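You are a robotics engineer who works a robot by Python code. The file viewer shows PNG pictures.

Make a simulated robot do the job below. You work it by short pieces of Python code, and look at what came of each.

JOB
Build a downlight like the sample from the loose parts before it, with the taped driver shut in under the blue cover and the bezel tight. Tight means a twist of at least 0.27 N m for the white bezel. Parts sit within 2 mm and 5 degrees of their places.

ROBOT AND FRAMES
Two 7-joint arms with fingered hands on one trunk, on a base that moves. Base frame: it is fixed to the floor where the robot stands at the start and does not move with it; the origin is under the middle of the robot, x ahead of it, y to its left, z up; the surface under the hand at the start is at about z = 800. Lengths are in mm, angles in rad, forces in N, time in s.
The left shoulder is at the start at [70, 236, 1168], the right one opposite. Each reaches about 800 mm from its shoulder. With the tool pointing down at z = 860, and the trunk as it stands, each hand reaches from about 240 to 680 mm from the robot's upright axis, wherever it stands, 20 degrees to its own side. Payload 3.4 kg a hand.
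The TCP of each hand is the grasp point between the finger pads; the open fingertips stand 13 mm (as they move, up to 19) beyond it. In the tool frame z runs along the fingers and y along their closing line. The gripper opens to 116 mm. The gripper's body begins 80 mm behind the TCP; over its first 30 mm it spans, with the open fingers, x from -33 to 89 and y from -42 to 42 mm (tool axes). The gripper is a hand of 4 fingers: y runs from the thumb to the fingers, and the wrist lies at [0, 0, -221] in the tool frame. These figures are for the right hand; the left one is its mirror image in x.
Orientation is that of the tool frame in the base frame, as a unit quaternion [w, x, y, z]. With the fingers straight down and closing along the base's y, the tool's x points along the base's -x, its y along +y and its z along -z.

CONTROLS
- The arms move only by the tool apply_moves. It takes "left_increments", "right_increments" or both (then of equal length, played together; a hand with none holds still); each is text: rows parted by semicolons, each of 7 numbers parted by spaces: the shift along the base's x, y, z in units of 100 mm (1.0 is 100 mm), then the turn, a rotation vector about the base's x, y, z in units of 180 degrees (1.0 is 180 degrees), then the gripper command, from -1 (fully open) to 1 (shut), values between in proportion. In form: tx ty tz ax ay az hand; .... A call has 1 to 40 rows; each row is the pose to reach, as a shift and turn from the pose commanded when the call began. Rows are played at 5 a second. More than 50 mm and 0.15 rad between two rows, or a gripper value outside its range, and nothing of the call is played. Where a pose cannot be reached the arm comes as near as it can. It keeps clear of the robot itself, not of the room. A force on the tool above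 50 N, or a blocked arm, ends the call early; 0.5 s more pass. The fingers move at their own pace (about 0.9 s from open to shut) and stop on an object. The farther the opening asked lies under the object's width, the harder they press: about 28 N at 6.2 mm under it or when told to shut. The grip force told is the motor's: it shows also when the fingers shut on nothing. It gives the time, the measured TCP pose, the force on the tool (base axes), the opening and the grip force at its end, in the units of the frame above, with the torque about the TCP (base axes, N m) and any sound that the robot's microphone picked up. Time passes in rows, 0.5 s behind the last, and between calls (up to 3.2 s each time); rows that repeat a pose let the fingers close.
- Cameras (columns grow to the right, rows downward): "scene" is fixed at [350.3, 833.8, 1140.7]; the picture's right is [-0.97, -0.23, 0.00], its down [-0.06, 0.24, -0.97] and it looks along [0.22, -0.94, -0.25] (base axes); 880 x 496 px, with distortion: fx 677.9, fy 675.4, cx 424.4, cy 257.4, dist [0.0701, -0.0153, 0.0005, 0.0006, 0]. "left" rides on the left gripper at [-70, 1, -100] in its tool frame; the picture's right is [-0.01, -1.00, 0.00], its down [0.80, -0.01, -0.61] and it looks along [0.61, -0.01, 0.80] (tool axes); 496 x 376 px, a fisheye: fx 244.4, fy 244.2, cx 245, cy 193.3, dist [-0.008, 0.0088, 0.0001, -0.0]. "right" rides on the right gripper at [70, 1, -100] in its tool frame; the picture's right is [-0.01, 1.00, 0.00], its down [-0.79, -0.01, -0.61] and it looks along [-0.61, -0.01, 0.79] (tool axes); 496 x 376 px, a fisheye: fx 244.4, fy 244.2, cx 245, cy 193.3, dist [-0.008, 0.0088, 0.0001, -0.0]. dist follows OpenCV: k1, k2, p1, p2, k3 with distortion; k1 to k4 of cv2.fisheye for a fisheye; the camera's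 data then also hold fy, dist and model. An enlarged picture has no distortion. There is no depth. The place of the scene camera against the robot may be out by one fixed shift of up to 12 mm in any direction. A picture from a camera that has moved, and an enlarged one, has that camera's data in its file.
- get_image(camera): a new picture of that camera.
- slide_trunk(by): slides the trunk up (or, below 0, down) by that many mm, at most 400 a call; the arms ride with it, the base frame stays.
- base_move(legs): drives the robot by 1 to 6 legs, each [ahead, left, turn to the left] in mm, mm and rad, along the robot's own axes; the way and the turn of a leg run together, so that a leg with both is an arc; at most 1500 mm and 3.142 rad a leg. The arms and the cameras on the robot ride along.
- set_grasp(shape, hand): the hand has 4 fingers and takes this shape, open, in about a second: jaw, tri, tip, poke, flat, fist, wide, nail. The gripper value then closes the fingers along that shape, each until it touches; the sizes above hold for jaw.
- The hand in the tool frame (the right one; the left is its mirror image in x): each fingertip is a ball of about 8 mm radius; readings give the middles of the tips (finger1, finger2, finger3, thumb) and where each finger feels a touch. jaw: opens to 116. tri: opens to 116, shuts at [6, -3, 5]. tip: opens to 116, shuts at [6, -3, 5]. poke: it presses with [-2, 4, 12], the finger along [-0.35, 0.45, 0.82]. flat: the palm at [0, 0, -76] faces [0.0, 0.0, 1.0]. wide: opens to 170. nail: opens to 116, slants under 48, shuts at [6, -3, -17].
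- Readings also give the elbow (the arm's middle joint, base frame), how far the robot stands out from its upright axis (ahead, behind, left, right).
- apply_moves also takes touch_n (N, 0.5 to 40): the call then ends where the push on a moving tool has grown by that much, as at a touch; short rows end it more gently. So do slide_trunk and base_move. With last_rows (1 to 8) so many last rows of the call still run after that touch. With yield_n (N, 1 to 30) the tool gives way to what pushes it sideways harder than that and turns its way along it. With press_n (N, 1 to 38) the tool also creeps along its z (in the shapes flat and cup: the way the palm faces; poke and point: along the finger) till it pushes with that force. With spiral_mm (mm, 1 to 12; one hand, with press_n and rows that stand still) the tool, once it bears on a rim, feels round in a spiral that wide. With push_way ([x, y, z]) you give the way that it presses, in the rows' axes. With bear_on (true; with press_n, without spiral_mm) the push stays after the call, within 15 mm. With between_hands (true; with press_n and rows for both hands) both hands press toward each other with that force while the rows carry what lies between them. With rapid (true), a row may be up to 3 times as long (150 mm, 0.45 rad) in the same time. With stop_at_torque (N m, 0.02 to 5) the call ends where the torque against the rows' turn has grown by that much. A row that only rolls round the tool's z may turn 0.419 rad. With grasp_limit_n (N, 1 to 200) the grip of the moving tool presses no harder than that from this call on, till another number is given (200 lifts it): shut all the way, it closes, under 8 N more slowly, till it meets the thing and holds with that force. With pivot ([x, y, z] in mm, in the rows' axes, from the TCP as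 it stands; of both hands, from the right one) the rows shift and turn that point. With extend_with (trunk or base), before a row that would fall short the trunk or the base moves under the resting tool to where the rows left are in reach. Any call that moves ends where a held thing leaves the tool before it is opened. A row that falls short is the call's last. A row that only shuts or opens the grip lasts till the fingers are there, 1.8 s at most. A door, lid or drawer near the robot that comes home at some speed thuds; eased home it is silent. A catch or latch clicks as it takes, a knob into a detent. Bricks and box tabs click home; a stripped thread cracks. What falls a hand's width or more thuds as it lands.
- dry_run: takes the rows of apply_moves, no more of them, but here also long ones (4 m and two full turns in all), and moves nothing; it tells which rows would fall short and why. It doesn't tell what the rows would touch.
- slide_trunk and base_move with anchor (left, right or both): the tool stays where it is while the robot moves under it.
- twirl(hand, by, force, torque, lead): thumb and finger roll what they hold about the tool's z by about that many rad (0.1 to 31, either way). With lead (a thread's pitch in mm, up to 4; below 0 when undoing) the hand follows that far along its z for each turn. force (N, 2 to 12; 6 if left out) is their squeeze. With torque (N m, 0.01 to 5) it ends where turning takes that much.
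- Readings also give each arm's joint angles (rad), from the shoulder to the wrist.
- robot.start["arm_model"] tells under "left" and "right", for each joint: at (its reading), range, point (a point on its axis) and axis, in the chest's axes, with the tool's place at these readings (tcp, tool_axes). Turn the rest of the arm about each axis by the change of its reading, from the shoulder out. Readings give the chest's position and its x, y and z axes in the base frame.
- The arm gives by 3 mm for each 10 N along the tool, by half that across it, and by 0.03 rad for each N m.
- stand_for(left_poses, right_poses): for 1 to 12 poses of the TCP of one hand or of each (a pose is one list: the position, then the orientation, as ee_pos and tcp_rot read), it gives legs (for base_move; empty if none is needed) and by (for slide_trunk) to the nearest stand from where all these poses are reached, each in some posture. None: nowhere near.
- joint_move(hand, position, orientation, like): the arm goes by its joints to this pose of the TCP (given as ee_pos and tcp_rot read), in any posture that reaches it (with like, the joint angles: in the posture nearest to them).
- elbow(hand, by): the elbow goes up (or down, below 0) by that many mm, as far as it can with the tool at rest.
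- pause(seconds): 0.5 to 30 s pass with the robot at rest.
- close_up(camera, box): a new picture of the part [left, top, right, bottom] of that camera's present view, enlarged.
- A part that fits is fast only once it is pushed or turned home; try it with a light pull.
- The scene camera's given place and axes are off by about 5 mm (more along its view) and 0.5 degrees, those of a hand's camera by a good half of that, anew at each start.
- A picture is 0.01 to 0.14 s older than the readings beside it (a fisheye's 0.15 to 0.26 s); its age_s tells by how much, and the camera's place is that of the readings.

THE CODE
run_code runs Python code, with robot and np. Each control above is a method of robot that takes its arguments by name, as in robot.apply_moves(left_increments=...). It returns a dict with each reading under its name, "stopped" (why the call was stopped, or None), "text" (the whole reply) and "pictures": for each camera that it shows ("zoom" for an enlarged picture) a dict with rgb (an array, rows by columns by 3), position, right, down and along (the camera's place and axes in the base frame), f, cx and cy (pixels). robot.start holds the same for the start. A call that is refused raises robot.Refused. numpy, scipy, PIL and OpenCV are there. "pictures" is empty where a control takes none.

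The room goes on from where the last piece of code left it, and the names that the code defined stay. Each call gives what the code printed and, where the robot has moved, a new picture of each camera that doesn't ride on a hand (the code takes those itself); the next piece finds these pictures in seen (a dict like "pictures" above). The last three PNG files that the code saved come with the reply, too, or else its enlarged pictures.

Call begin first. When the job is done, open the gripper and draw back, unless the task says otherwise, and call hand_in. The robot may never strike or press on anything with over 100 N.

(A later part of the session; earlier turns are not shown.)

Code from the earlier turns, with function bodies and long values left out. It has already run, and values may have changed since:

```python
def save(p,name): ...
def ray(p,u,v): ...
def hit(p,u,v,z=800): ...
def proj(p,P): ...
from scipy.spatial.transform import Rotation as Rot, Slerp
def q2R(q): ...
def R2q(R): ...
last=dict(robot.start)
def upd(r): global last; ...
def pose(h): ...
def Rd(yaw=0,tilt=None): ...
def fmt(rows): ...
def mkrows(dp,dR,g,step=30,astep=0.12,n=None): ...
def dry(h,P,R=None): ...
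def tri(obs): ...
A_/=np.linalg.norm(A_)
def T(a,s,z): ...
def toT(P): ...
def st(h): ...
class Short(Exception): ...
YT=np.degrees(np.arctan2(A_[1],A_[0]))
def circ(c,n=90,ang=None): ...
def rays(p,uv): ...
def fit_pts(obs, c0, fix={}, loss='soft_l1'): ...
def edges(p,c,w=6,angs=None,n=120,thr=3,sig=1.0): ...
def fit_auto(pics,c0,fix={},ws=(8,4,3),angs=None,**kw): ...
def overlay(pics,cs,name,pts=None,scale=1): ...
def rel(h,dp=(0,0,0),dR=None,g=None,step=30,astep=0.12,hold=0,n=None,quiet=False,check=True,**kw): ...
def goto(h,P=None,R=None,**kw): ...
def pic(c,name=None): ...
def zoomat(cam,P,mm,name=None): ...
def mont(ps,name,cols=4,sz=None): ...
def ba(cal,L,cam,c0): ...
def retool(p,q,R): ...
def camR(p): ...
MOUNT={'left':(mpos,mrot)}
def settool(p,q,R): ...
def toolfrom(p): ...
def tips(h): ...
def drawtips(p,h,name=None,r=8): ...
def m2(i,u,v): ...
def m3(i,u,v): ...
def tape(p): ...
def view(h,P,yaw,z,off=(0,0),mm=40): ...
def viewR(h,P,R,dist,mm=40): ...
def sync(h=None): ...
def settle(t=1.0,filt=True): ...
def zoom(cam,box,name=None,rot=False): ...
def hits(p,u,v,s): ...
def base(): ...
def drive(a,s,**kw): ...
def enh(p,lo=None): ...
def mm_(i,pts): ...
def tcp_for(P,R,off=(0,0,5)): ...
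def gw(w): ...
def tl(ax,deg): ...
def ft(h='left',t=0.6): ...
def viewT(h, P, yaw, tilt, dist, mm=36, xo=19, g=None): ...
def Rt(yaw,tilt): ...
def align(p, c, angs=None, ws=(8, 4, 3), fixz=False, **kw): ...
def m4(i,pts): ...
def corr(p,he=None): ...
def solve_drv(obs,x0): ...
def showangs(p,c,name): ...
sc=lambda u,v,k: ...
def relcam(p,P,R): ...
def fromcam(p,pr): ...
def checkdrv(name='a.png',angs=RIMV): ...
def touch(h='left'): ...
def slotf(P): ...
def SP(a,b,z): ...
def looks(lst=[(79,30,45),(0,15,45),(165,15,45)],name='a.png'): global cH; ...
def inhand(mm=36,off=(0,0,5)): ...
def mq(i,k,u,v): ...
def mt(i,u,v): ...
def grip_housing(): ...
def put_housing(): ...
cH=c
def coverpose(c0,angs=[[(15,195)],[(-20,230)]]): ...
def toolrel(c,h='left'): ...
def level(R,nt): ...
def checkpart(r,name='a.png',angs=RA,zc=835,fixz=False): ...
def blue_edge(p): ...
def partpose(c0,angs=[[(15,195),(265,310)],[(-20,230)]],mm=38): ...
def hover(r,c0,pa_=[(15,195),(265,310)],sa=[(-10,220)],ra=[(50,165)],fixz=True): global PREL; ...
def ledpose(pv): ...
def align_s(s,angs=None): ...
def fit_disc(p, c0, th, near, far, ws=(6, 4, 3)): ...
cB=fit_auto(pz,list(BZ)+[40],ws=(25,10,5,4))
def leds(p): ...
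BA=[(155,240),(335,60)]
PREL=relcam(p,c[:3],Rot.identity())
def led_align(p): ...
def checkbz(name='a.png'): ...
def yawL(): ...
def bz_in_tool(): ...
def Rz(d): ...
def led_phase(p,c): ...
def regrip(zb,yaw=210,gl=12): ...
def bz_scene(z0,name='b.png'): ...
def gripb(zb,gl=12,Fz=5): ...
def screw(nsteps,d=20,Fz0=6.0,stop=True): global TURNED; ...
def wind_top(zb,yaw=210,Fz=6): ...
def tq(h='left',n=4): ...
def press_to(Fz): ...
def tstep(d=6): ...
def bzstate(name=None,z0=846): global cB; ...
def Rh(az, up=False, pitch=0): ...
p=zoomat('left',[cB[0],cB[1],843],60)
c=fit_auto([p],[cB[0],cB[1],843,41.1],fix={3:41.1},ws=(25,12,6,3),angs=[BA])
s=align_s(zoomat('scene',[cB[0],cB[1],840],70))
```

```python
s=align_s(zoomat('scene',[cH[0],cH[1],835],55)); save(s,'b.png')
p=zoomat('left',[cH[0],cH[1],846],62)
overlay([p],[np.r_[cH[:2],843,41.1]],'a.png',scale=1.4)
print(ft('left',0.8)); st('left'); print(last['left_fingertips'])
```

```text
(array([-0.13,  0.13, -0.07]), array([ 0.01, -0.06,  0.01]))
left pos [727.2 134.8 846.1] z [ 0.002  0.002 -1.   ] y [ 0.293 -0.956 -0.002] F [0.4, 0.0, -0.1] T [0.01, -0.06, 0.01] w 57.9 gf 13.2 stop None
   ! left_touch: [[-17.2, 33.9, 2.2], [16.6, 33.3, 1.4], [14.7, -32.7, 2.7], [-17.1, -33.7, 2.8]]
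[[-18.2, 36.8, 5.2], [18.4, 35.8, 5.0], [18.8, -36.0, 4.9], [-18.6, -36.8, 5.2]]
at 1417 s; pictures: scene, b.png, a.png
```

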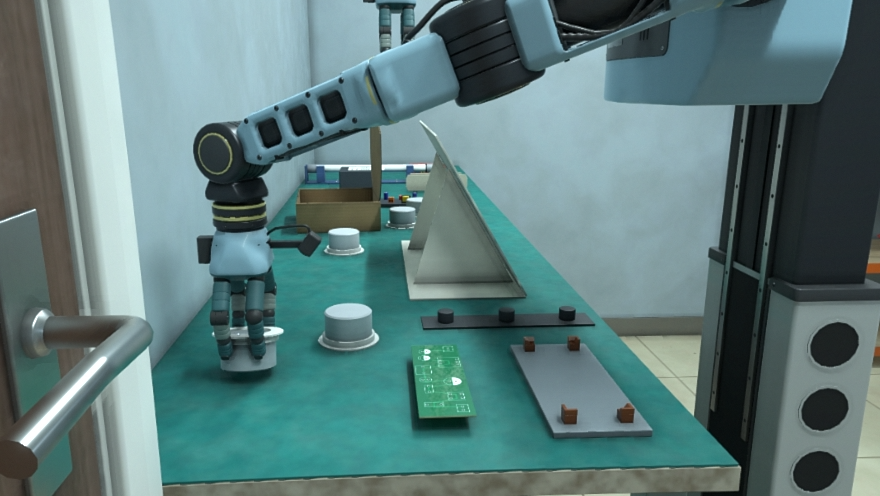

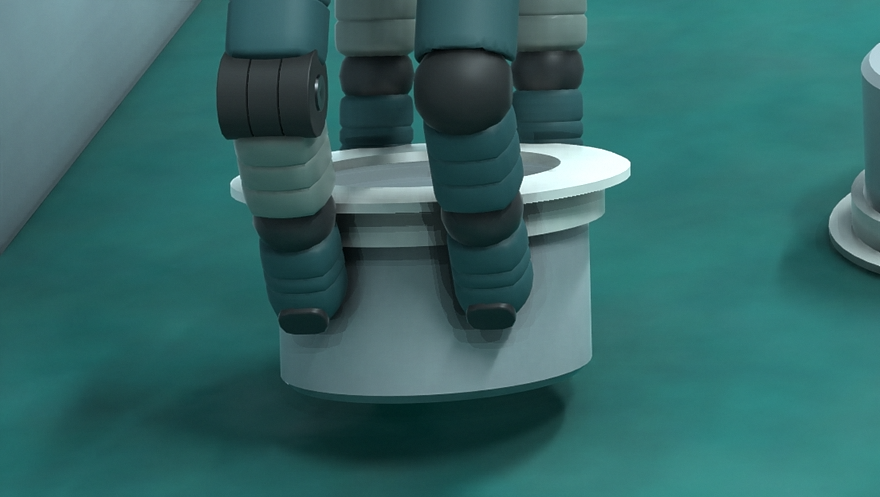

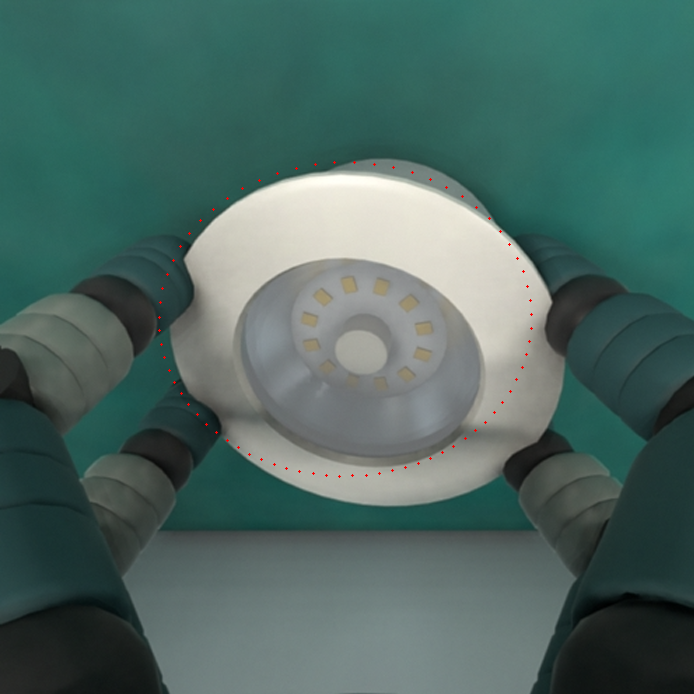

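```python
pts_l=np.array([(232,205),(270,183),(320,172),(370,174),(420,183),(470,205),(515,243),(562,390),(470,490),(420,504),(370,505),(320,495),(270,473),(172,335),(180,375)])/1.4
sc=1.0
pts_s=np.array([(231,187),(631,166),(600,152),(420,144),(360,149)])
c6,e=fit_pts([(p,pts_l),(s,pts_s)],[cH[0]+2,cH[1]-6,850,41.1,-0.05,0.2],{3:41.1})
print(c6.round(3),e,np.degrees(np.arctan(np.hypot(c6[4],c6[5]))))
n=np.array([-c6[4],-c6[5],1.]); n/=np.linalg.norm(n)
cb=c6[:3]-n*42.8
cbot=np.r_[cb+n*1.3,32.1,c6[4:]]
overlay([p,s],[c6,cbot],'a.png',scale=1.3)
dn=np.array([n[0],n[1],0]); dn/=np.linalg.norm(dn); u=dn*n[2]-np.array([0,0,1])*np.hypot(n[0],n[1])
edge=cb+u*31; print('low edge',edge.round(1))
```

```text
[723.931 137.233 852.537  41.1    -0.042   0.194] 0.14291932686470638 11.245918390243105
low edge [728.6 115.7 804.5]
at 1417 s; pictures: a.png
```

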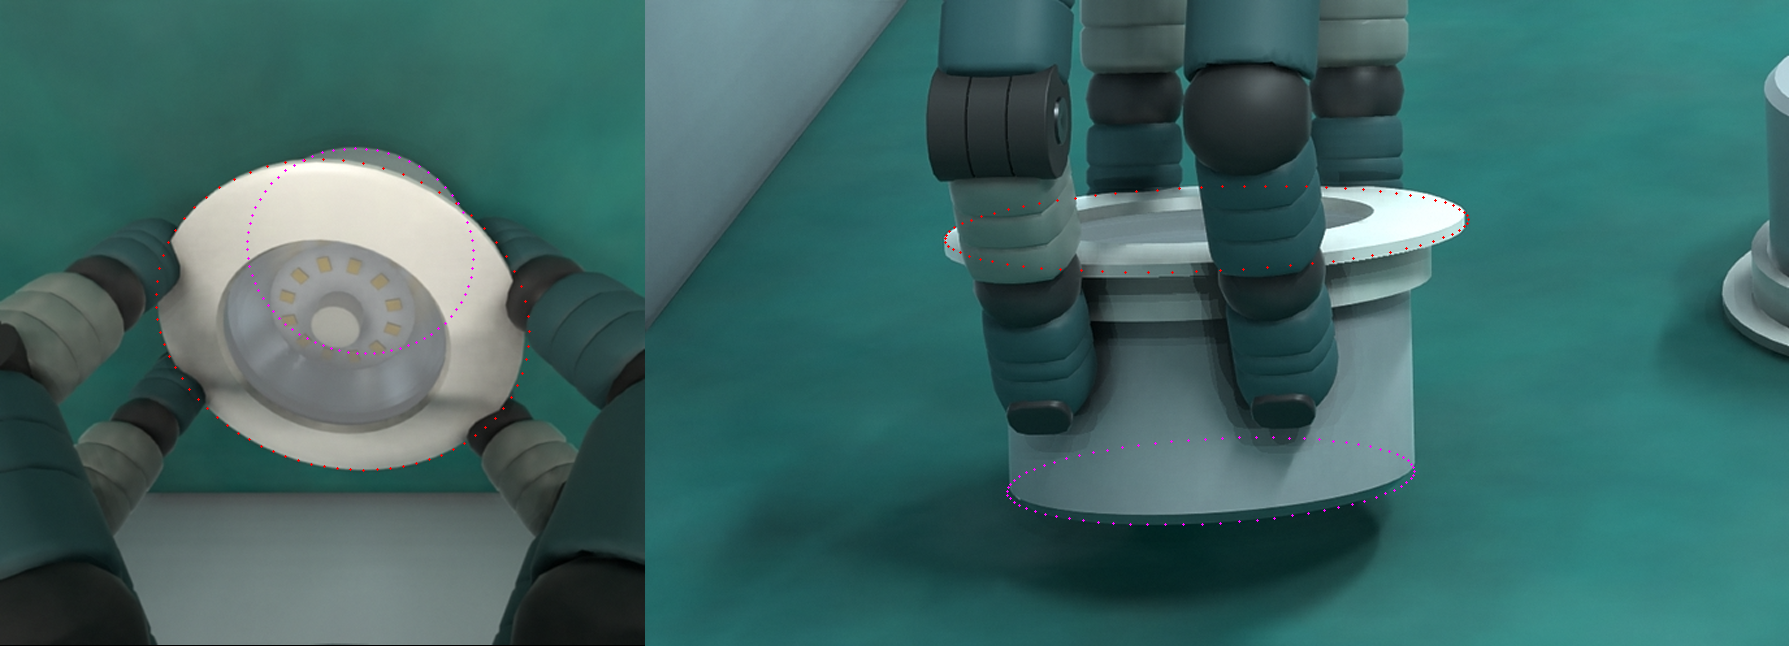

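```python
ax=np.cross(n,[0,0,1.]); ang=np.arcsin(np.linalg.norm(ax)); dR=Rot.from_rotvec(ax/np.linalg.norm(ax)*ang)
pv=edge-pose('left')[0]
rel('left',(0,0,1.0),dR,astep=0.03,pivot=[float(x) for x in pv]); settle(1.0); print(ft('left',0.8))
cn=edge+np.array([0,0,1.0])+dR.apply(c6[:3]-edge); print(cn)
p=zoomat('left',cn,58); s=align_s(zoomat('scene',cn-[0,0,12],55))
c6b=fit_auto([p],np.r_[cn,41.1,0,0],fix={3:41.1,4:0,5:0},ws=(14,6,3),angs=[BA])
c6b=fit_auto([p,s],c6b,fix={3:41.1},ws=(5,3),angs=[BA,[(200,380)]])
overlay([p,s],[c6b,np.r_[c6b[:2]+c6b[4:]*41.5,c6b[2]-41.5,32.1,c6b[4:]]],'a.png',scale=1.3)
```

```text
left pos [723.9 142.9 844.6] z [ 0.037 -0.192 -0.981] y [ 0.289 -0.938  0.194] F [0.0, -0.3, 0.0] T [-0.04, 0.02, -0.02] w 57.8 gf 11.8 stop None
   ! left_touch: [[-17.6, 34.0, 2.0], [16.7, 33.0, 2.0], [14.9, -33.3, 2.6], [-16.7, -32.5, 3.3]]
(array([0.16, 0.05, 0.06]), array([-0.01,  0.  ,  0.01]))
[722.04970541 145.97439181 848.31324203]
circle [721.81 145.58 848.8   41.1    0.     0.  ] T [733.  -70.  848.8] err 0.15 [58]
circle [721.82 145.44 849.12  41.1   -0.01   0.01] T [733.  -70.1 849.1] err 0.11 [57, 29]
at 1422 s; pictures: scene, a.png
```

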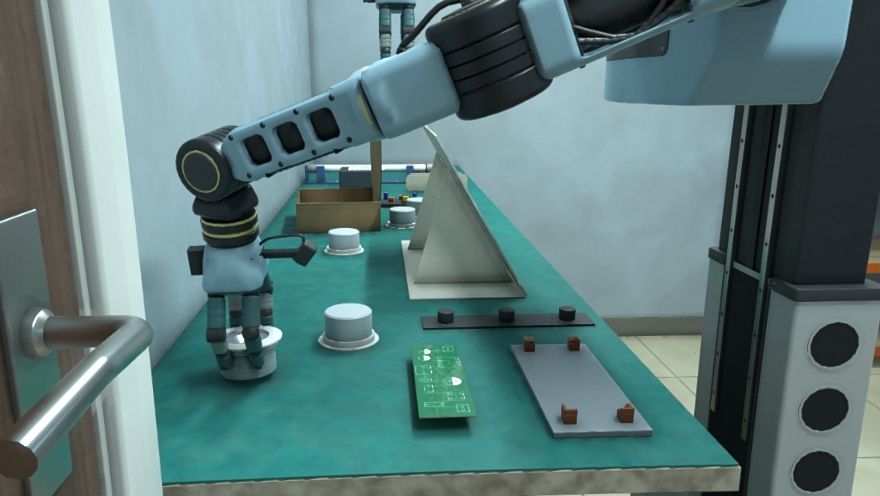

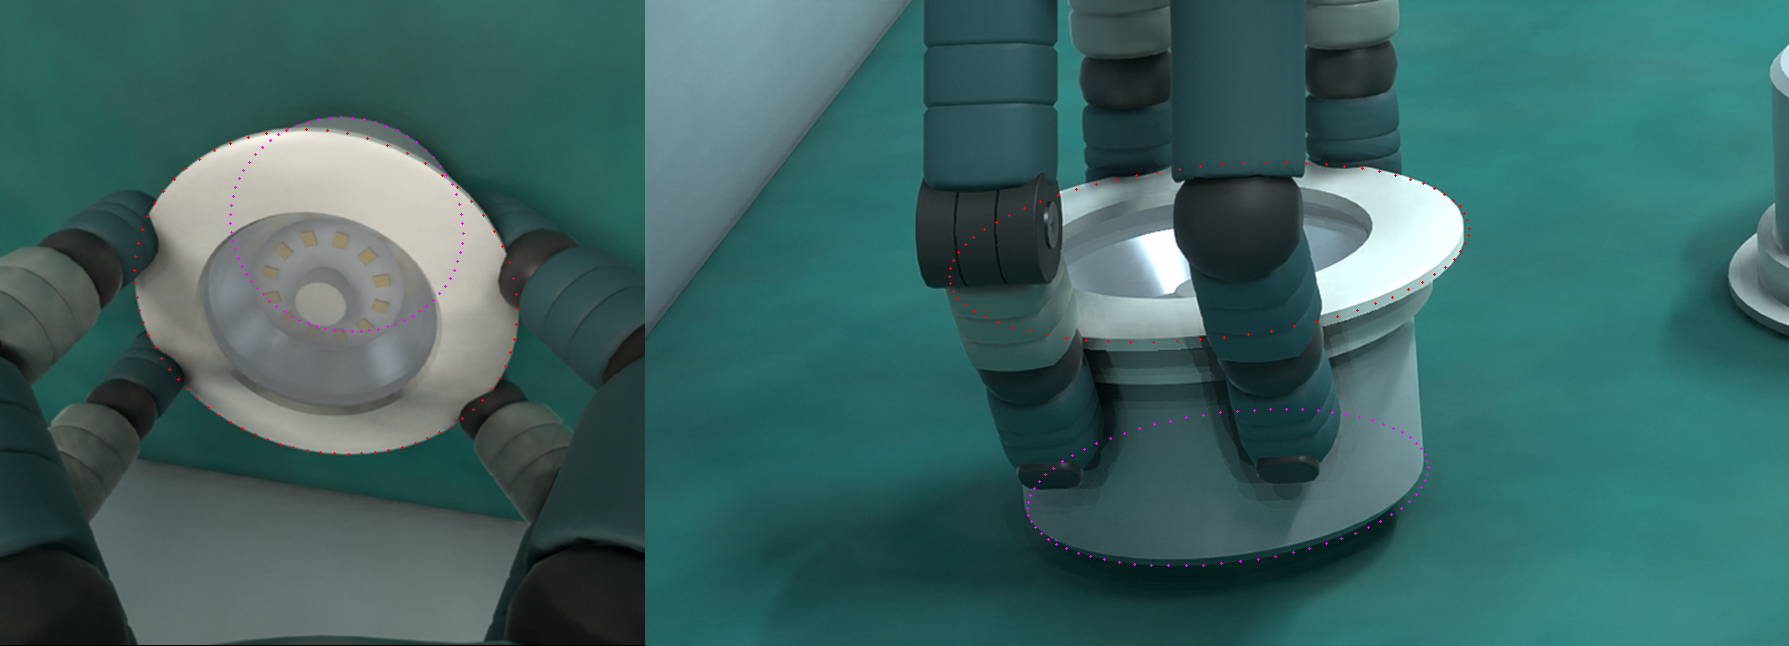

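```python
tgt=T(640,-20,0); d=tgt-np.r_[c6b[:2],0]
rel('left',(0,0,8),step=4,quiet=True)
rel('left',(d[0],d[1],0),step=12); settle(1.0)
cn=np.r_[tgt[:2],c6b[2]+8]
p=zoomat('left',cn,58)
c6c=fit_auto([p],np.r_[cn,41.1],fix={3:41.1},ws=(14,6,3),angs=[BA])
rel('left',(0,0,843+4-c6c[2]),step=3,quiet=True); F0,_=ft('left',0.8)
for i in range(10):
    rel('left',(0,0,-0.8),n=1,quiet=True); F,Tq=ft('left',0.6); print(pose('left')[0].round(1),F,Tq)
    if F[2]-F0[2]>2.0: break
cH[:2]=c6c[:2]
s=align_s(zoomat('scene',[cH[0],cH[1],830],55)); overlay([s],[np.r_[cH[:2],843,41.1],np.r_[cH[:2],801.3,32.1]],'a.png',scale=1.3)
```

```text
left pos [620.4 165.8 851.5] z [ 0.037 -0.192 -0.981] y [ 0.289 -0.938  0.194] F [-0.2, 0.0, -0.7] T [0.03, 0.0, 0.01] w 57.8 gf 12.0 stop None
   ! left_touch: [[-16.9, 34.4, 2.3], [17.0, 33.3, 1.6], [14.9, -33.2, 2.8], [-17.0, -33.3, 2.0]]
circle [619.28 167.15 856.71  41.1 ] T [641.1 -19.6 856.7] err 0.09 [58]
[622.  164.6 840.3] [ 0.14  0.25 -1.65] [ 0.02 -0.02  0.  ]
[620.5 164.9 840.9] [-0.08 -0.07 -1.33] [-0.01  0.02 -0.02]
[620.9 164.9 840.3] [-0.16  0.1  -1.53] [ 0.01 -0.03  0.  ]
[621.8 164.9 838.4] [ 0.36 -0.39 -1.36] [-0.03  0.03  0.01]
[620.6 164.8 838. ] [ 0.01 -0.43 -1.9 ] [0.05 0.03 0.01]
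[620.6 164.9 838. ] [ 0.22  0.18 -1.74] [0.   0.01 0.  ]
[620.9 165.9 837.1] [-0.23  0.74 -0.12] [ 0.03 -0.06  0.  ]
[620.2 164.7 836.5] [-0.64  0.5   0.76] [ 0.09 -0.03 -0.01]
at 1439 s; pictures: scene, a.png
```

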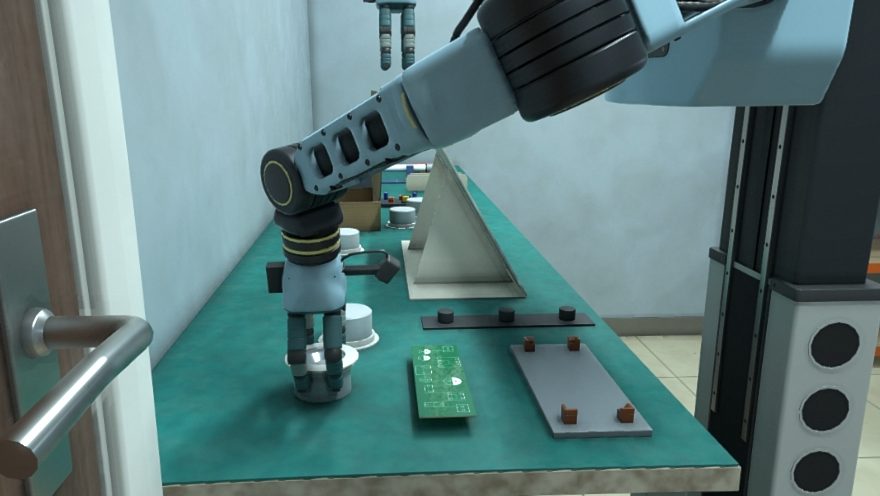

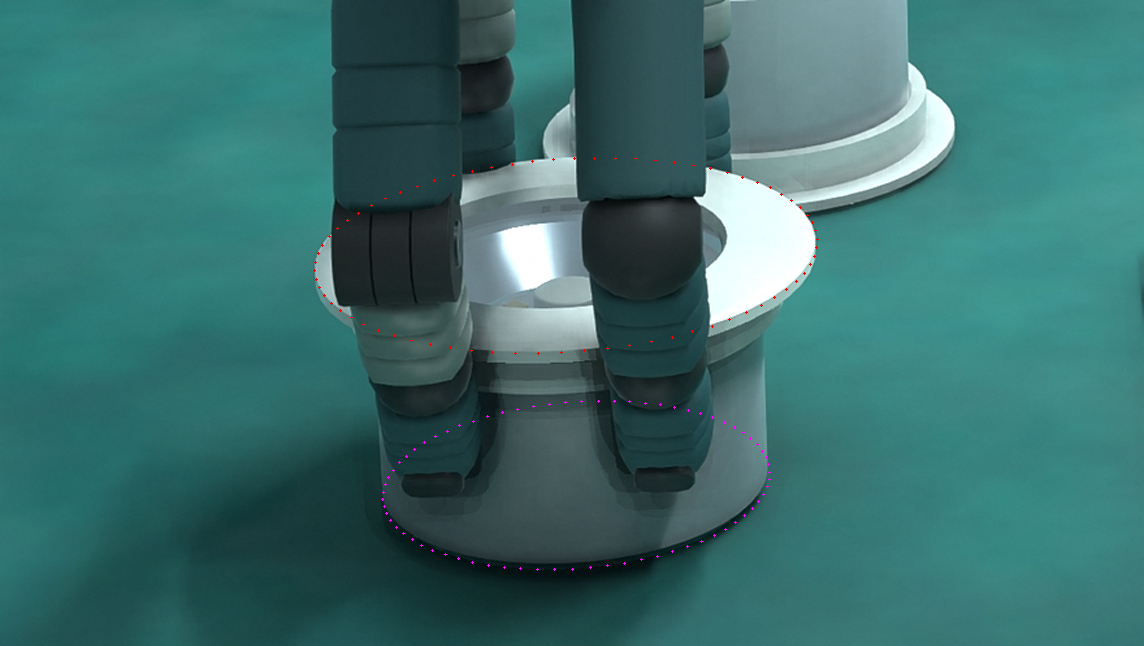

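```python
rel('left',(0,0,0),g=gw(66),n=1,hold=1,quiet=True)
rel('left',(0,0,0),g=gw(80),n=1,hold=1,quiet=True)
rel('left',(0,0,0),g=gw(100),n=1,hold=2,quiet=True); sync('left')
rel('left',(0,0,25),step=8,quiet=True)
goto('left',[cH[0],cH[1],866],Rd(YT+205),quiet=True); settle(1.0)
bzstate(z0=843); cH[:2]=cB[:2]
def lineup(zt=5.0,tol=0.45,N=6,z0=843):
    for k in range(N):
        bzstate(z0=z0); P,R=pose('left'); o=R.inv().apply(cB[:3]-P)
        e=o-np.array([0.3,0,zt])
        if abs(e[2])<tol and np.hypot(e[0],e[1])<1.0: return True
        rel('left',R.apply(e)*(1.0 if np.linalg.norm(e)>4 else 0.6),step=6,quiet=True); settle(0.9)
    return False
print(lineup()); bzstate('a.png',z0=843); print(last['left_joint angles'])
```

```text
yaw 204.7 housing [618.53 166.65] ph 4.4 12 bezel [0.19 0.11] 842.55 in tool [-1.1 -0.5 22.9] F [0.28, -0.12, -0.3] T [0.02, 0.01, -0.03] touch None
yaw 204.7 housing [618.52 166.64] ph 4.4 12 bezel [0.18 0.12] 842.54 in tool [-1.2 -0.5 23. ] F [0.28, -0.12, -0.3] T [0.02, 0.01, -0.03] touch None
yaw 204.7 housing [619.29 166.99] ph 4.3 12 bezel [-0.21 -0.27] 843.66 in tool [-0.  -0.1  4.3] F [0.44, 0.05, -0.11] T [-0.01, -0.04, 0.01] touch None
yaw 204.7 housing [619.37 167.03] ph 4.3 12 bezel [-0.29 -0.35] 843.85 in tool [-0.1 -0.1  4.2] F [0.32, -0.16, 0.02] T [-0.01, 0.03, 0.04] touch None
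yaw 204.7 housing [619.39 167.31] ph 4.3 12 bezel [-0.1  -0.18] 843.4 in tool [ 2.4 -0.6  4.7] F [-0.17, 0.22, 0.2] T [0.0, -0.01, 0.01] touch None
yaw 204.7 housing [619.19 166.66] ph 4.4 12 bezel [-0.04 -0.12] 843.29 in tool [0.6 0.3 5.8] F [-0.14, -0.03, 0.07] T [0.01, 0.02, -0.02] touch None
yaw 204.7 housing [619.9  167.07] ph 4.3 12 bezel [-0.15 -0.21] 843.5 in tool [1.  0.7 5.1] F [0.08, 0.16, -0.17] T [-0.02, -0.01, -0.01] touch None
True
yaw 204.7 housing [619.9  167.07] ph 4.3 12 bezel [-0.16 -0.21] 843.51 in tool [1.  0.7 5.1] F [0.08, 0.16, -0.17] T [-0.02, -0.01, -0.01] touch None
[1.232, 0.48, -1.724, 1.395, -1.829, 1.216, 2.983]
at 1453 s; pictures: scene, a.png
```

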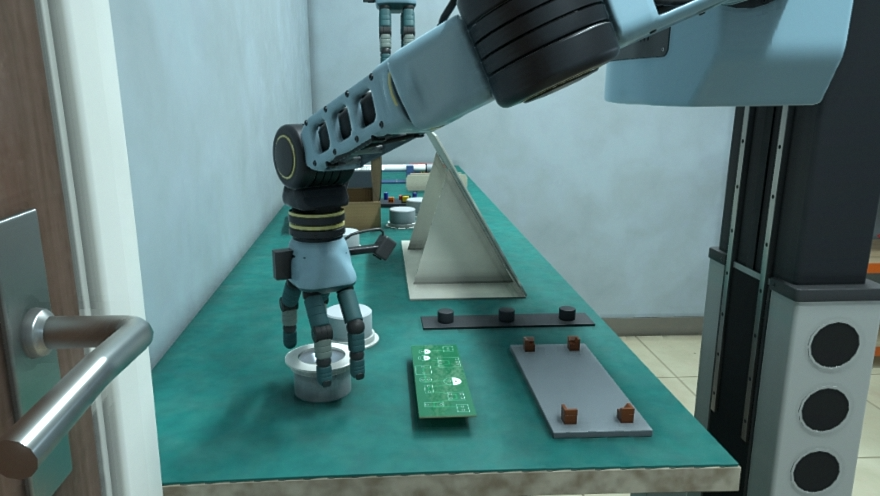

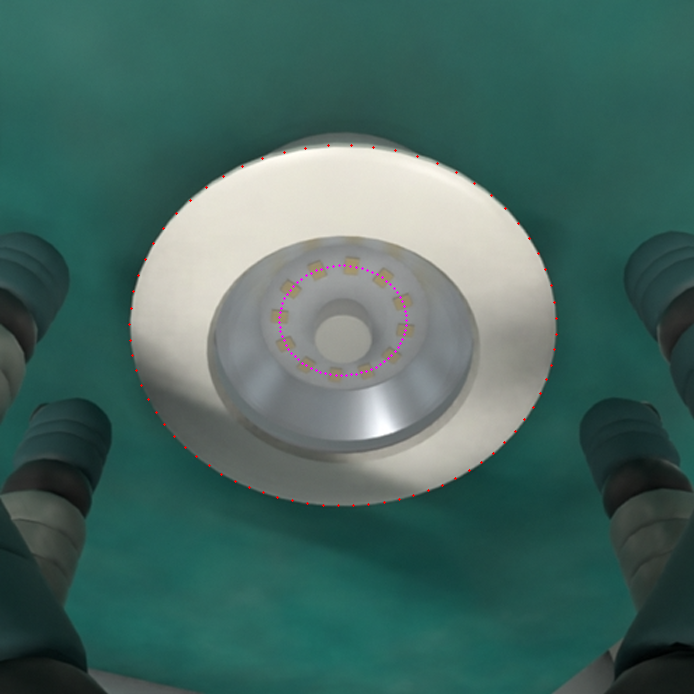

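```python
print(MOUNT); print(PREL[0])
goto('left',None,Rd(YT+170),quiet=True); settle(1.0)
S_=[]
for i in range(10):
    rel('left',(0,0,0.0),Rz(1.5 if i%2 else -1.5),n=1,quiet=True); settle(0.6)
    p=pic('left'); P,R=pose('left'); C=Rot.from_matrix(np.stack([p['right'],p['down'],p['along']],1))
    S_.append(np.r_[R.inv().apply(p['position']-P),(R.inv()*C).as_rotvec()])
S_=np.array(S_); print(S_.round(3)); print(S_.mean(0),S_.std(0))
```

```text
{'left': (array([-69.84639492,   0.48660265, -99.81979095]), Rotation.from_matrix(array([[-0.00955219,  0.79509547,  0.60640906],
                            [-0.99995438, -0.00757659, -0.00581727],
                            [-0.00003078, -0.60643696,  0.79513157]])))}
[  0.11151432  -5.31520347 126.77642542]
[[ -70.581    2.861 -101.074   -0.497    0.51    -1.509]
 [ -70.95     2.404  -99.901   -0.499    0.509   -1.514]
 [ -70.703    2.774  -99.39    -0.496    0.515   -1.515]
 [ -72.257   -0.16  -100.748   -0.496    0.51    -1.51 ]
 [ -71.239    0.232 -101.342   -0.499    0.511   -1.511]
 [ -71.568    1.408 -101.553   -0.499    0.51    -1.512]
 [ -70.711    1.025 -102.02    -0.5      0.509   -1.512]
 [ -72.009    2.116  -99.9     -0.496    0.51    -1.509]
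 [ -70.952    2.903 -102.196   -0.499    0.513   -1.511]
 [ -71.47     1.02  -100.639   -0.497    0.51    -1.514]]
[ -71.24383331    1.65837538 -100.8763532    -0.49780588    0.51062185   -1.51168979] [0.54371789 1.05923016 0.89169846 0.00158446 0.00174517 0.0019157 ]
at 1467 s; pictures: scene
```

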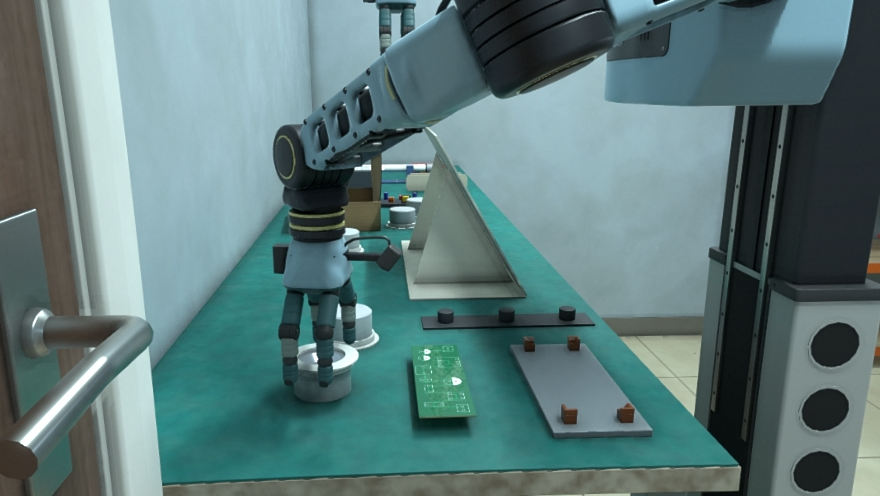

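```python
TM=S_.mean(0)[:3]; RM=Rot.from_rotvec(S_.mean(0)[3:])
print('first stable grasp',(TM+RM.apply(PREL[0])).round(2))
def intool(p,P): return TM+RM.apply(relcam(p,np.array(P[:3]),Rot.identity())[0])
def lineup(zt=5.0,tol=0.4,N=8,z0=843):
    for k in range(N):
        p,_,_=bzstate(z0=z0); o=intool(p,cB); print('   o',o.round(2))
        e=o-np.array([0.3,0,zt])
        if abs(e[2])<tol and np.hypot(e[0],e[1])<0.9: return True
        rel('left',pose('left')[1].apply(e)*(1.0 if np.linalg.norm(e)>4 else 0.7),step=6,quiet=True); settle(0.9)
    return False
print(lineup(5.0))
```

```text
first stable grasp [0.62 0.55 3.69]
yaw 169.9 housing [619.07 167.07] ph 4.4 12 bezel [-0.16  0.02] 843.33 in tool [ 0.7 -0.2  4.3] F [0.06, 0.06, -0.41] T [0.01, 0.0, -0.01] touch None
   o [0.68 0.46 4.65]
True
at 1467 s; pictures: 2613_zoom.png
```

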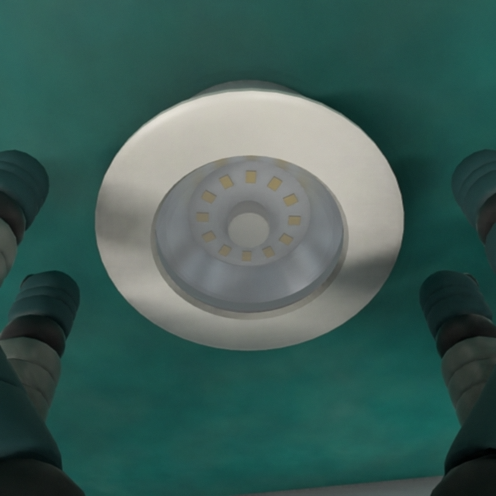

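```python
rel('left',(0,0,0),g=gw(76),n=1,hold=1,quiet=True)
rel('left',(0,0,0),g=gw(55),n=1,hold=4,grasp_limit_n=10)
def inhand(name=None):
    P,R=pose('left'); c0=P+R.apply([0.6,0.5,4.5])
    p=zoomat('left',c0,56); d=yawL()-(YT+180); an=[(155+d,240+d),(335+d,60+d)]
    c=np.r_[c0,41.1]
    for w in (14,6,3): c,e2=fit_pts([(p,edges(p,c,w,an))],c,{3:41.1})
    h,phs,n=led_phase_rel(p,c)
    print('in hand',intool(p,c).round(2),'fit',round(e2,2),'led off',(h-c[:2]).round(2),'ph',round(np.degrees(phs)%30,1),n,'yaw',round((yawL()-YT)%360,1),'w',last['left_gripper_width'],'F',last.get('left_mean force'),'touch',touch())
    if name: overlay([p],[c],name,scale=1.4)
    return c,phs
def led_phase_rel(p,c):
    q=dict(p); q['position']=p['position']-np.array([0,0,c[2]-843.2]); return led_phase(q,c)
settle(0.8); inhand()
rel('left',(0,0,5),step=2,quiet=True)
for i in range(4):
    settle(3.0); inhand('a.png')
```

```text
left pos [618.3 166.7 847.6] z [ 0.  0. -1.] y [ 0.12  -0.993  0.   ] F [-0.1, 0.4, 0.3] T [0.01, 0.01, 0.04] w 69.6 gf 10.1 stop None
   ! left_touch: [[-16.8, 36.9, 4.8], [15.5, 37.9, 5.3], [17.5, -38.2, 5.4], [-16.6, -37.5, 4.9]]
in hand [0.77 0.17 4.66] fit 0.07 led off [ 0.08 -0.02] ph 3.8 12 yaw 170.0 w 69.6 F [-0.18, -0.39, 0.02] touch [[-16.2, 36.7, 5.6], [16.3, 37.6, 5.0], [17.0, -38.0, 5.2], [-16.0, -37.6, 5.0]]
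in hand [0.92 0.08 4.81] fit 0.0 led off [0.08 0.02] ph 3.0 12 yaw 169.9 w 69.6 F [0.06, -0.09, -1.75] touch [[-15.9, 36.6, 5.0], [15.8, 37.5, 5.1], [17.4, -39.0, 4.6], [-16.3, -36.9, 5.1]]
in hand [1.03 0.09 4.87] fit 0.05 led off [ 0.1  -0.01] ph 2.9 12 yaw 169.9 w 69.7 F [0.03, -0.04, -1.53] touch [[-16.5, 37.0, 4.5], [15.6, 38.1, 4.4], [16.8, -38.2, 5.1], [-15.4, -37.9, 5.0]]
in hand [1.02 0.09 4.85] fit 0.03 led off [ 0.09 -0.01] ph 2.9 12 yaw 169.9 w 69.7 F [-0.08, 0.14, -1.49] touch [[-15.9, 37.0, 5.6], [16.3, 37.7, 5.2], [17.2, -38.2, 4.7], [-16.1, -36.8, 4.7]]
in hand [1.32 0.1  5.16] fit 0.07 led off [ 0.05 -0.  ] ph 2.6 12 yaw 169.9 w 68.9 F [-0.04, 0.16, -1.67] touch [[-16.3, 37.1, 4.8], [15.5, 38.2, 4.6], [16.4, -38.6, 5.2], [-15.2, -37.4, 5.6]]
at 1484 s; pictures: scene, a.png
```

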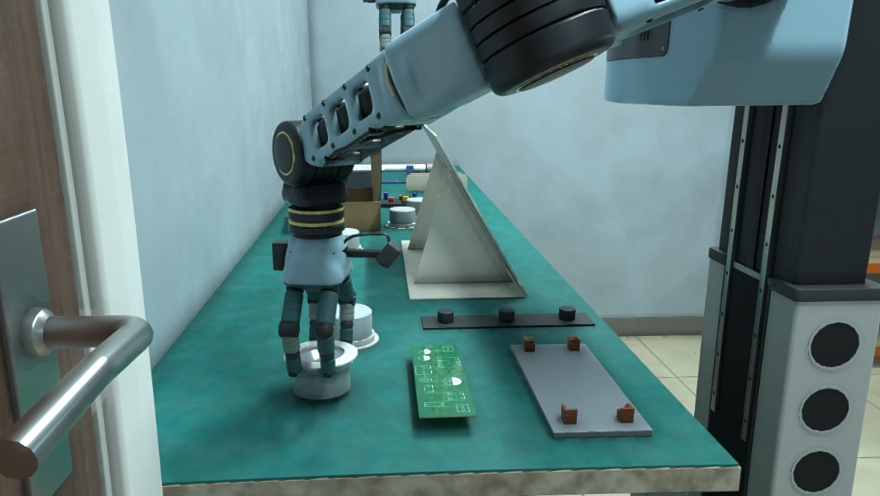

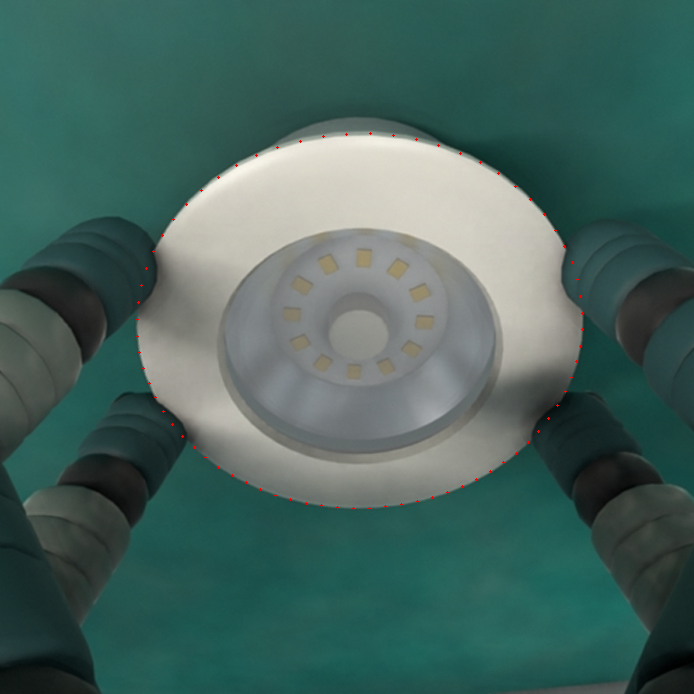

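```python
for i in range(8):
    settle(5.0); c,_=inhand('a.png')
    if not touch(): break
```

```text
in hand [1.33 0.1  5.16] fit 0.07 led off [0.05 0.  ] ph 2.6 12 yaw 169.9 w 68.9 F [0.02, 0.0, -1.72] touch [[-15.8, 36.8, 4.6], [15.9, 38.8, 6.0], [17.1, -37.8, 5.2], [-15.0, -36.5, 4.7]]
in hand [1.32 0.11 5.15] fit 0.07 led off [0.05 0.  ] ph 2.6 12 yaw 169.9 w 68.8 F [0.1, -0.04, -1.59] touch [[-15.0, 36.6, 5.4], [15.1, 38.0, 5.1], [17.1, -38.1, 5.1], [-15.8, -36.5, 4.9]]
in hand [ 1.08 -0.38  4.64] fit 0.05 led off [ 0.08 -0.02] ph 2.8 12 yaw 169.9 w 68.7 F [-0.03, 0.07, -1.69] touch [[-15.5, 36.7, 4.9], [16.3, 37.1, 4.4], [17.0, -38.3, 5.7], [-16.4, -36.5, 5.0]]
in hand [ 1.1  -0.39  4.66] fit 0.06 led off [ 0.07 -0.03] ph 2.8 12 yaw 169.9 w 68.7 F [-0.06, 0.03, -1.68] touch [[-15.7, 36.7, 5.0], [16.4, 37.2, 4.9], [16.5, -37.4, 4.6], [-16.3, -37.1, 4.6]]
in hand [ 1.16 -0.32  4.63] fit 0.05 led off [0.08 0.  ] ph 2.7 12 yaw 169.9 w 68.9 F [0.0, -0.03, -1.59] touch [[-15.5, 37.9, 5.4], [16.4, 38.1, 5.3], [17.5, -38.7, 5.3], [-17.4, -36.3, 5.3]]
in hand [ 1.16 -0.32  4.64] fit 0.05 led off [0.07 0.01] ph 2.7 12 yaw 169.9 w 68.9 F [-0.13, -0.03, -1.67] touch [[-15.0, 36.8, 5.6], [15.7, 37.6, 5.0], [16.4, -38.4, 4.7], [-15.3, -37.2, 5.5]]
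in hand [ 1.16 -0.32  4.64] fit 0.05 led off [0.09 0.  ] ph 2.7 12 yaw 169.9 w 68.9 F [0.13, -0.09, -1.53] touch [[-16.0, 36.9, 5.1], [15.5, 37.9, 5.4], [17.1, -38.8, 4.7], [-16.0, -37.6, 5.1]]
in hand [ 1.16 -0.32  4.64] fit 0.05 led off [0.09 0.  ] ph 2.7 12 yaw 169.9 w 68.9 F [0.01, 0.02, -1.6] touch [[-15.6, 37.3, 5.1], [16.1, 38.6, 5.7], [16.7, -38.5, 5.4], [-15.8, -36.8, 5.6]]
at 1524 s; pictures: scene, a.png
```

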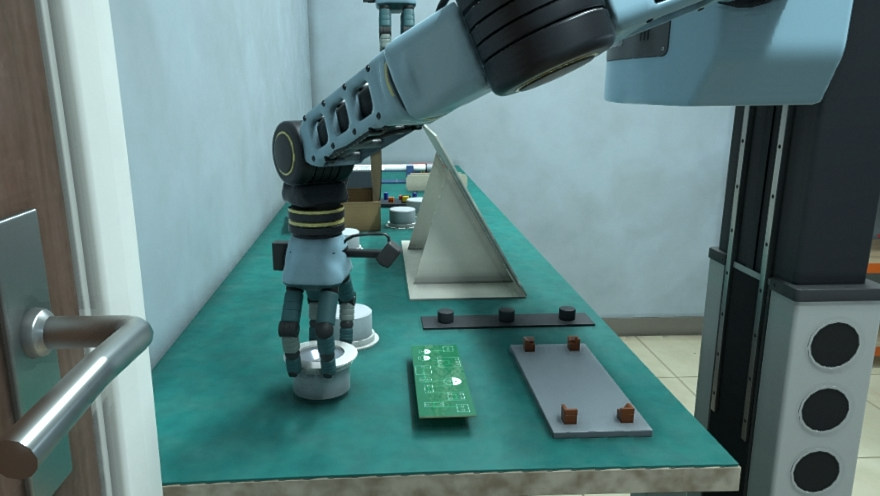

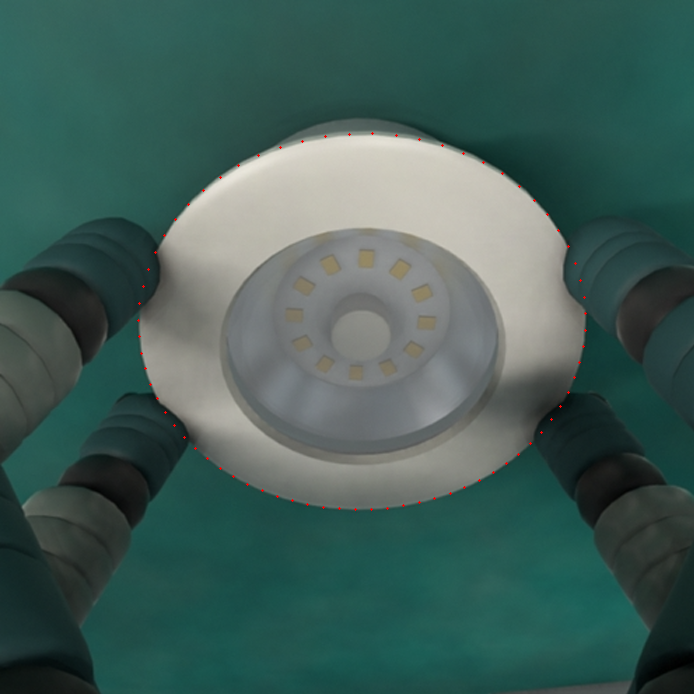

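```python
rel('left',(0,0,12),step=4,quiet=True)
rel('left',T(45,0,0),Rz(-20),step=10,astep=0.06,quiet=True)
drive(70,-139); inhand('a.png')
print('right elbow',toT(np.array(last['right_elbow'])),last['right_joint angles'])
dry('right',T(520,-230,1175),Rh(25,pitch=60));
```

```text
Traceback (most recent call last):
  File "code145", line 2, in <module>
    rel('left',T(45,0,0),Rz(-20),step=10,astep=0.06,quiet=True)
               ~^^^^^^^^
  File "code10", line 7, in T
    def T(a,s,z): return a*A_+s*S_+np.array([0,0,z])
                         ~~~~^~~~~
ValueError: operands could not be broadcast together with shapes (3,) (10,6)
at 1526 s; pictures: scene
```

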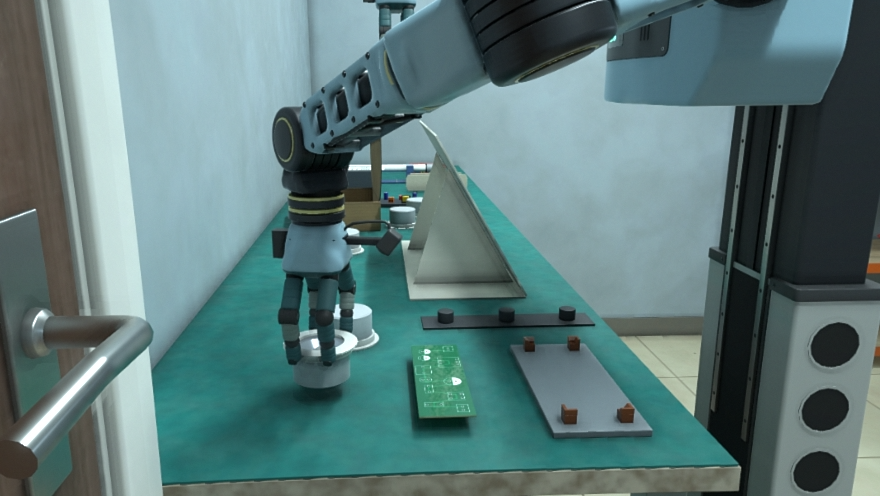

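```python
MOUNTS=S_.copy(); S_=np.array([-A_[1],A_[0],0.]); print(A_,S_,base(),toT(pose('left')[0]))
rel('left',T(45,0,0),Rz(-20),step=10,astep=0.06,quiet=True)
drive(70,-139); inhand('a.png')
print('right elbow',toT(np.array(last['right_elbow'])),last['right_joint angles'])
dry('right',T(520,-230,1175),Rh(25,pitch=60));
```

```text
[0.9570244 0.2900074 0.       ] [-0.2900074  0.9570244  0.       ] (array([ 148.6, -138.3, 1270.2]), np.float64(0.29913856213063955)) [640.  -19.  865.8]
base (array([  70.6, -139.7, 1271.3]), np.float64(0.29913856213063955)) stop None
left [607.3 -19.9 864.5] 69.3 9.4
right [ 462.6 -479.6 1174.9] 116.1 0.1
in hand [ 1.04 -0.18  4.59] fit 0.05 led off [ 0.08 -0.06] ph 12.8 12 yaw 150.4 w 69.3 F [-0.07, -0.18, -1.64] touch [[-15.8, 36.3, 4.2], [15.8, 38.1, 5.0], [17.0, -37.4, 5.1], [-16.3, -37.1, 5.2]]
right elbow [ 223.4 -636.  1286.5] [1.602, 1.363, -1.189, 2.012, -1.384, 1.936, 2.255]
every row is in reach
right fingertips at the last pose, as now bent (base frame): [[510.0, -29.0, 1162.0], [534.0, -7.0, 1181.0], [623.0, -105.0, 1181.0], [598.0, -127.0, 1162.0]]
at 1535 s; pictures: scene, a.png
```

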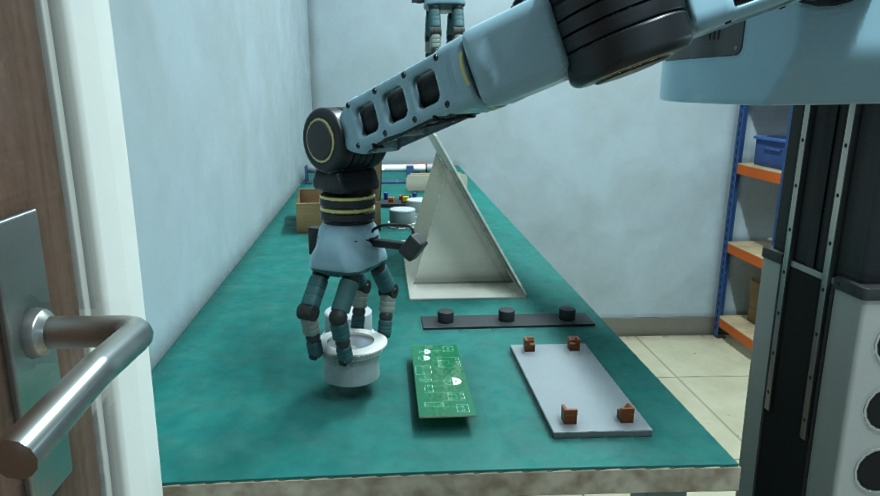

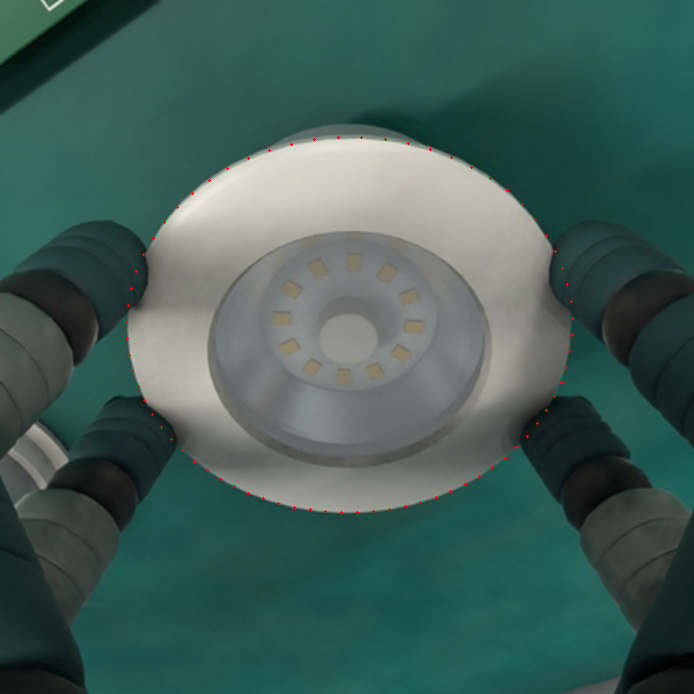

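```python
def rinfo():
    P,R=pose('right'); print('R tcp',toT(P),'wrist',toT(P-R.apply([0,0,221])),'cam',toT(P+R.apply([80,0,-100])),'elbow',toT(np.array(last['right_elbow'])),last['right_joint angles'],'F',last['right_wrist_force'])
sync('right')
goto('right',T(520,-240,1178),Rh(25,pitch=60),g=gw(100),quiet=True); rinfo()
dry('right',T(505,-205,1090),Rh(35,pitch=35));
```

```text
R tcp [ 520.1 -238.3 1178. ] wrist [ 419.4 -283.8 1369.3] cam [ 411.7 -288.1 1224.6] elbow [ 337.3 -566.1 1282.2] [1.613, 0.876, -1.241, 2.227, -1.749, 1.525, 2.482] F [-0.1, 0.3, 0.1]
right hand would fall short: row 4 (row 4: joint 4 at its end (1 is at the shoulder); short by 16.0 mm and 0.087 rad; the last pose is in reach with the trunk moved by 50.0 mm; with extend_with the robot looks for a place from which the rows are in reach)
right fingertips at the last pose, as now bent (base frame): [[493.0, -20.0, 1072.0], [507.0, -3.0, 1103.0], [598.0, -74.0, 1103.0], [585.0, -91.0, 1072.0]]
at 1538 s; pictures: scene
```

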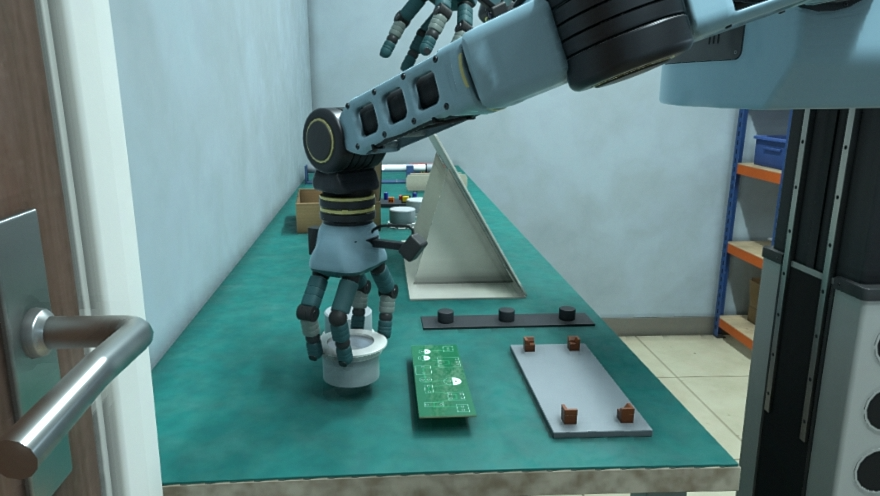

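```python
goto('right',T(525,-215,1010),Rh(30,pitch=55),quiet=True); rinfo()
goto('right',T(525,-180,975),Rh(40,pitch=25),quiet=True); rinfo()
```

```text
R tcp [ 523.4 -214.  1011.7] wrist [ 413.  -277.8 1192.2] cam [ 417.  -275.7 1047.2] elbow [ 325.5 -571.3 1206.4] [1.232, 0.901, -1.508, 2.272, -2.358, 1.162, 2.527] F [0.6, -0.8, -0.7]
R tcp [ 523.7 -179.4  975.8] wrist [ 370.6 -308.7 1069.1] cam [ 428.6 -259.6  945.5] elbow [ 154.8 -523.5 1035.3] [-0.044, 0.634, -0.602, 2.224, -2.852, 0.644, 1.789] F [0.3, 0.6, 0.3]
at 1541 s; pictures: scene
```

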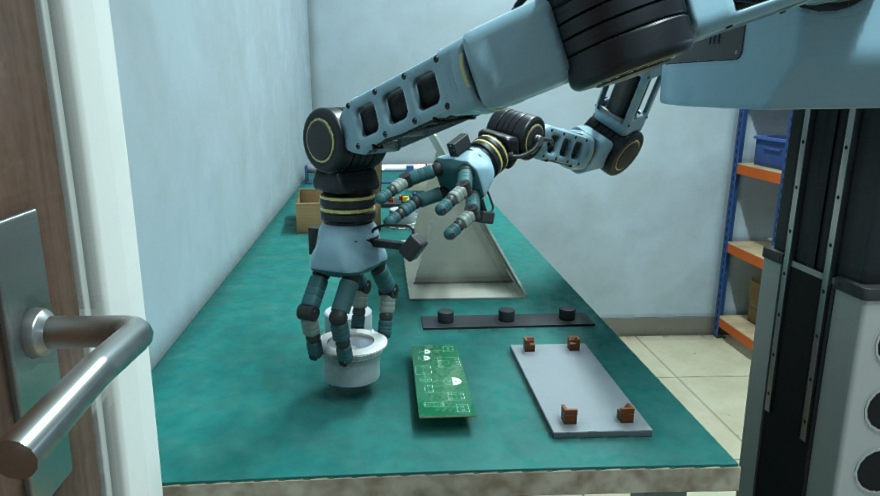

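```python
for P_,R_ in ((T(520,-140,960),Rh(45)),(T(607,-20,960),Rh(45)),(T(607,-20,960),Rh(55)),(T(520,-140,960),Rh(55))):
    dry('right',P_,R_)
```

```text
every row is in reach
right fingertips at the last pose, as now bent (base frame): [[491.0, 49.0, 941.0], [491.0, 49.0, 979.0], [593.0, -6.0, 979.0], [593.0, -6.0, 941.0]]
every row is in reach
right fingertips at the last pose, as now bent (base frame): [[540.0, 190.0, 941.0], [539.0, 189.0, 979.0], [642.0, 134.0, 979.0], [642.0, 134.0, 941.0]]
every row is in reach
right fingertips at the last pose, as now bent (base frame): [[535.0, 181.0, 941.0], [535.0, 181.0, 979.0], [645.0, 144.0, 979.0], [645.0, 144.0, 941.0]]
every row is in reach
right fingertips at the last pose, as now bent (base frame): [[486.0, 40.0, 941.0], [486.0, 40.0, 979.0], [596.0, 4.0, 979.0], [596.0, 4.0, 941.0]]
at 1541 s; pictures: scene
```

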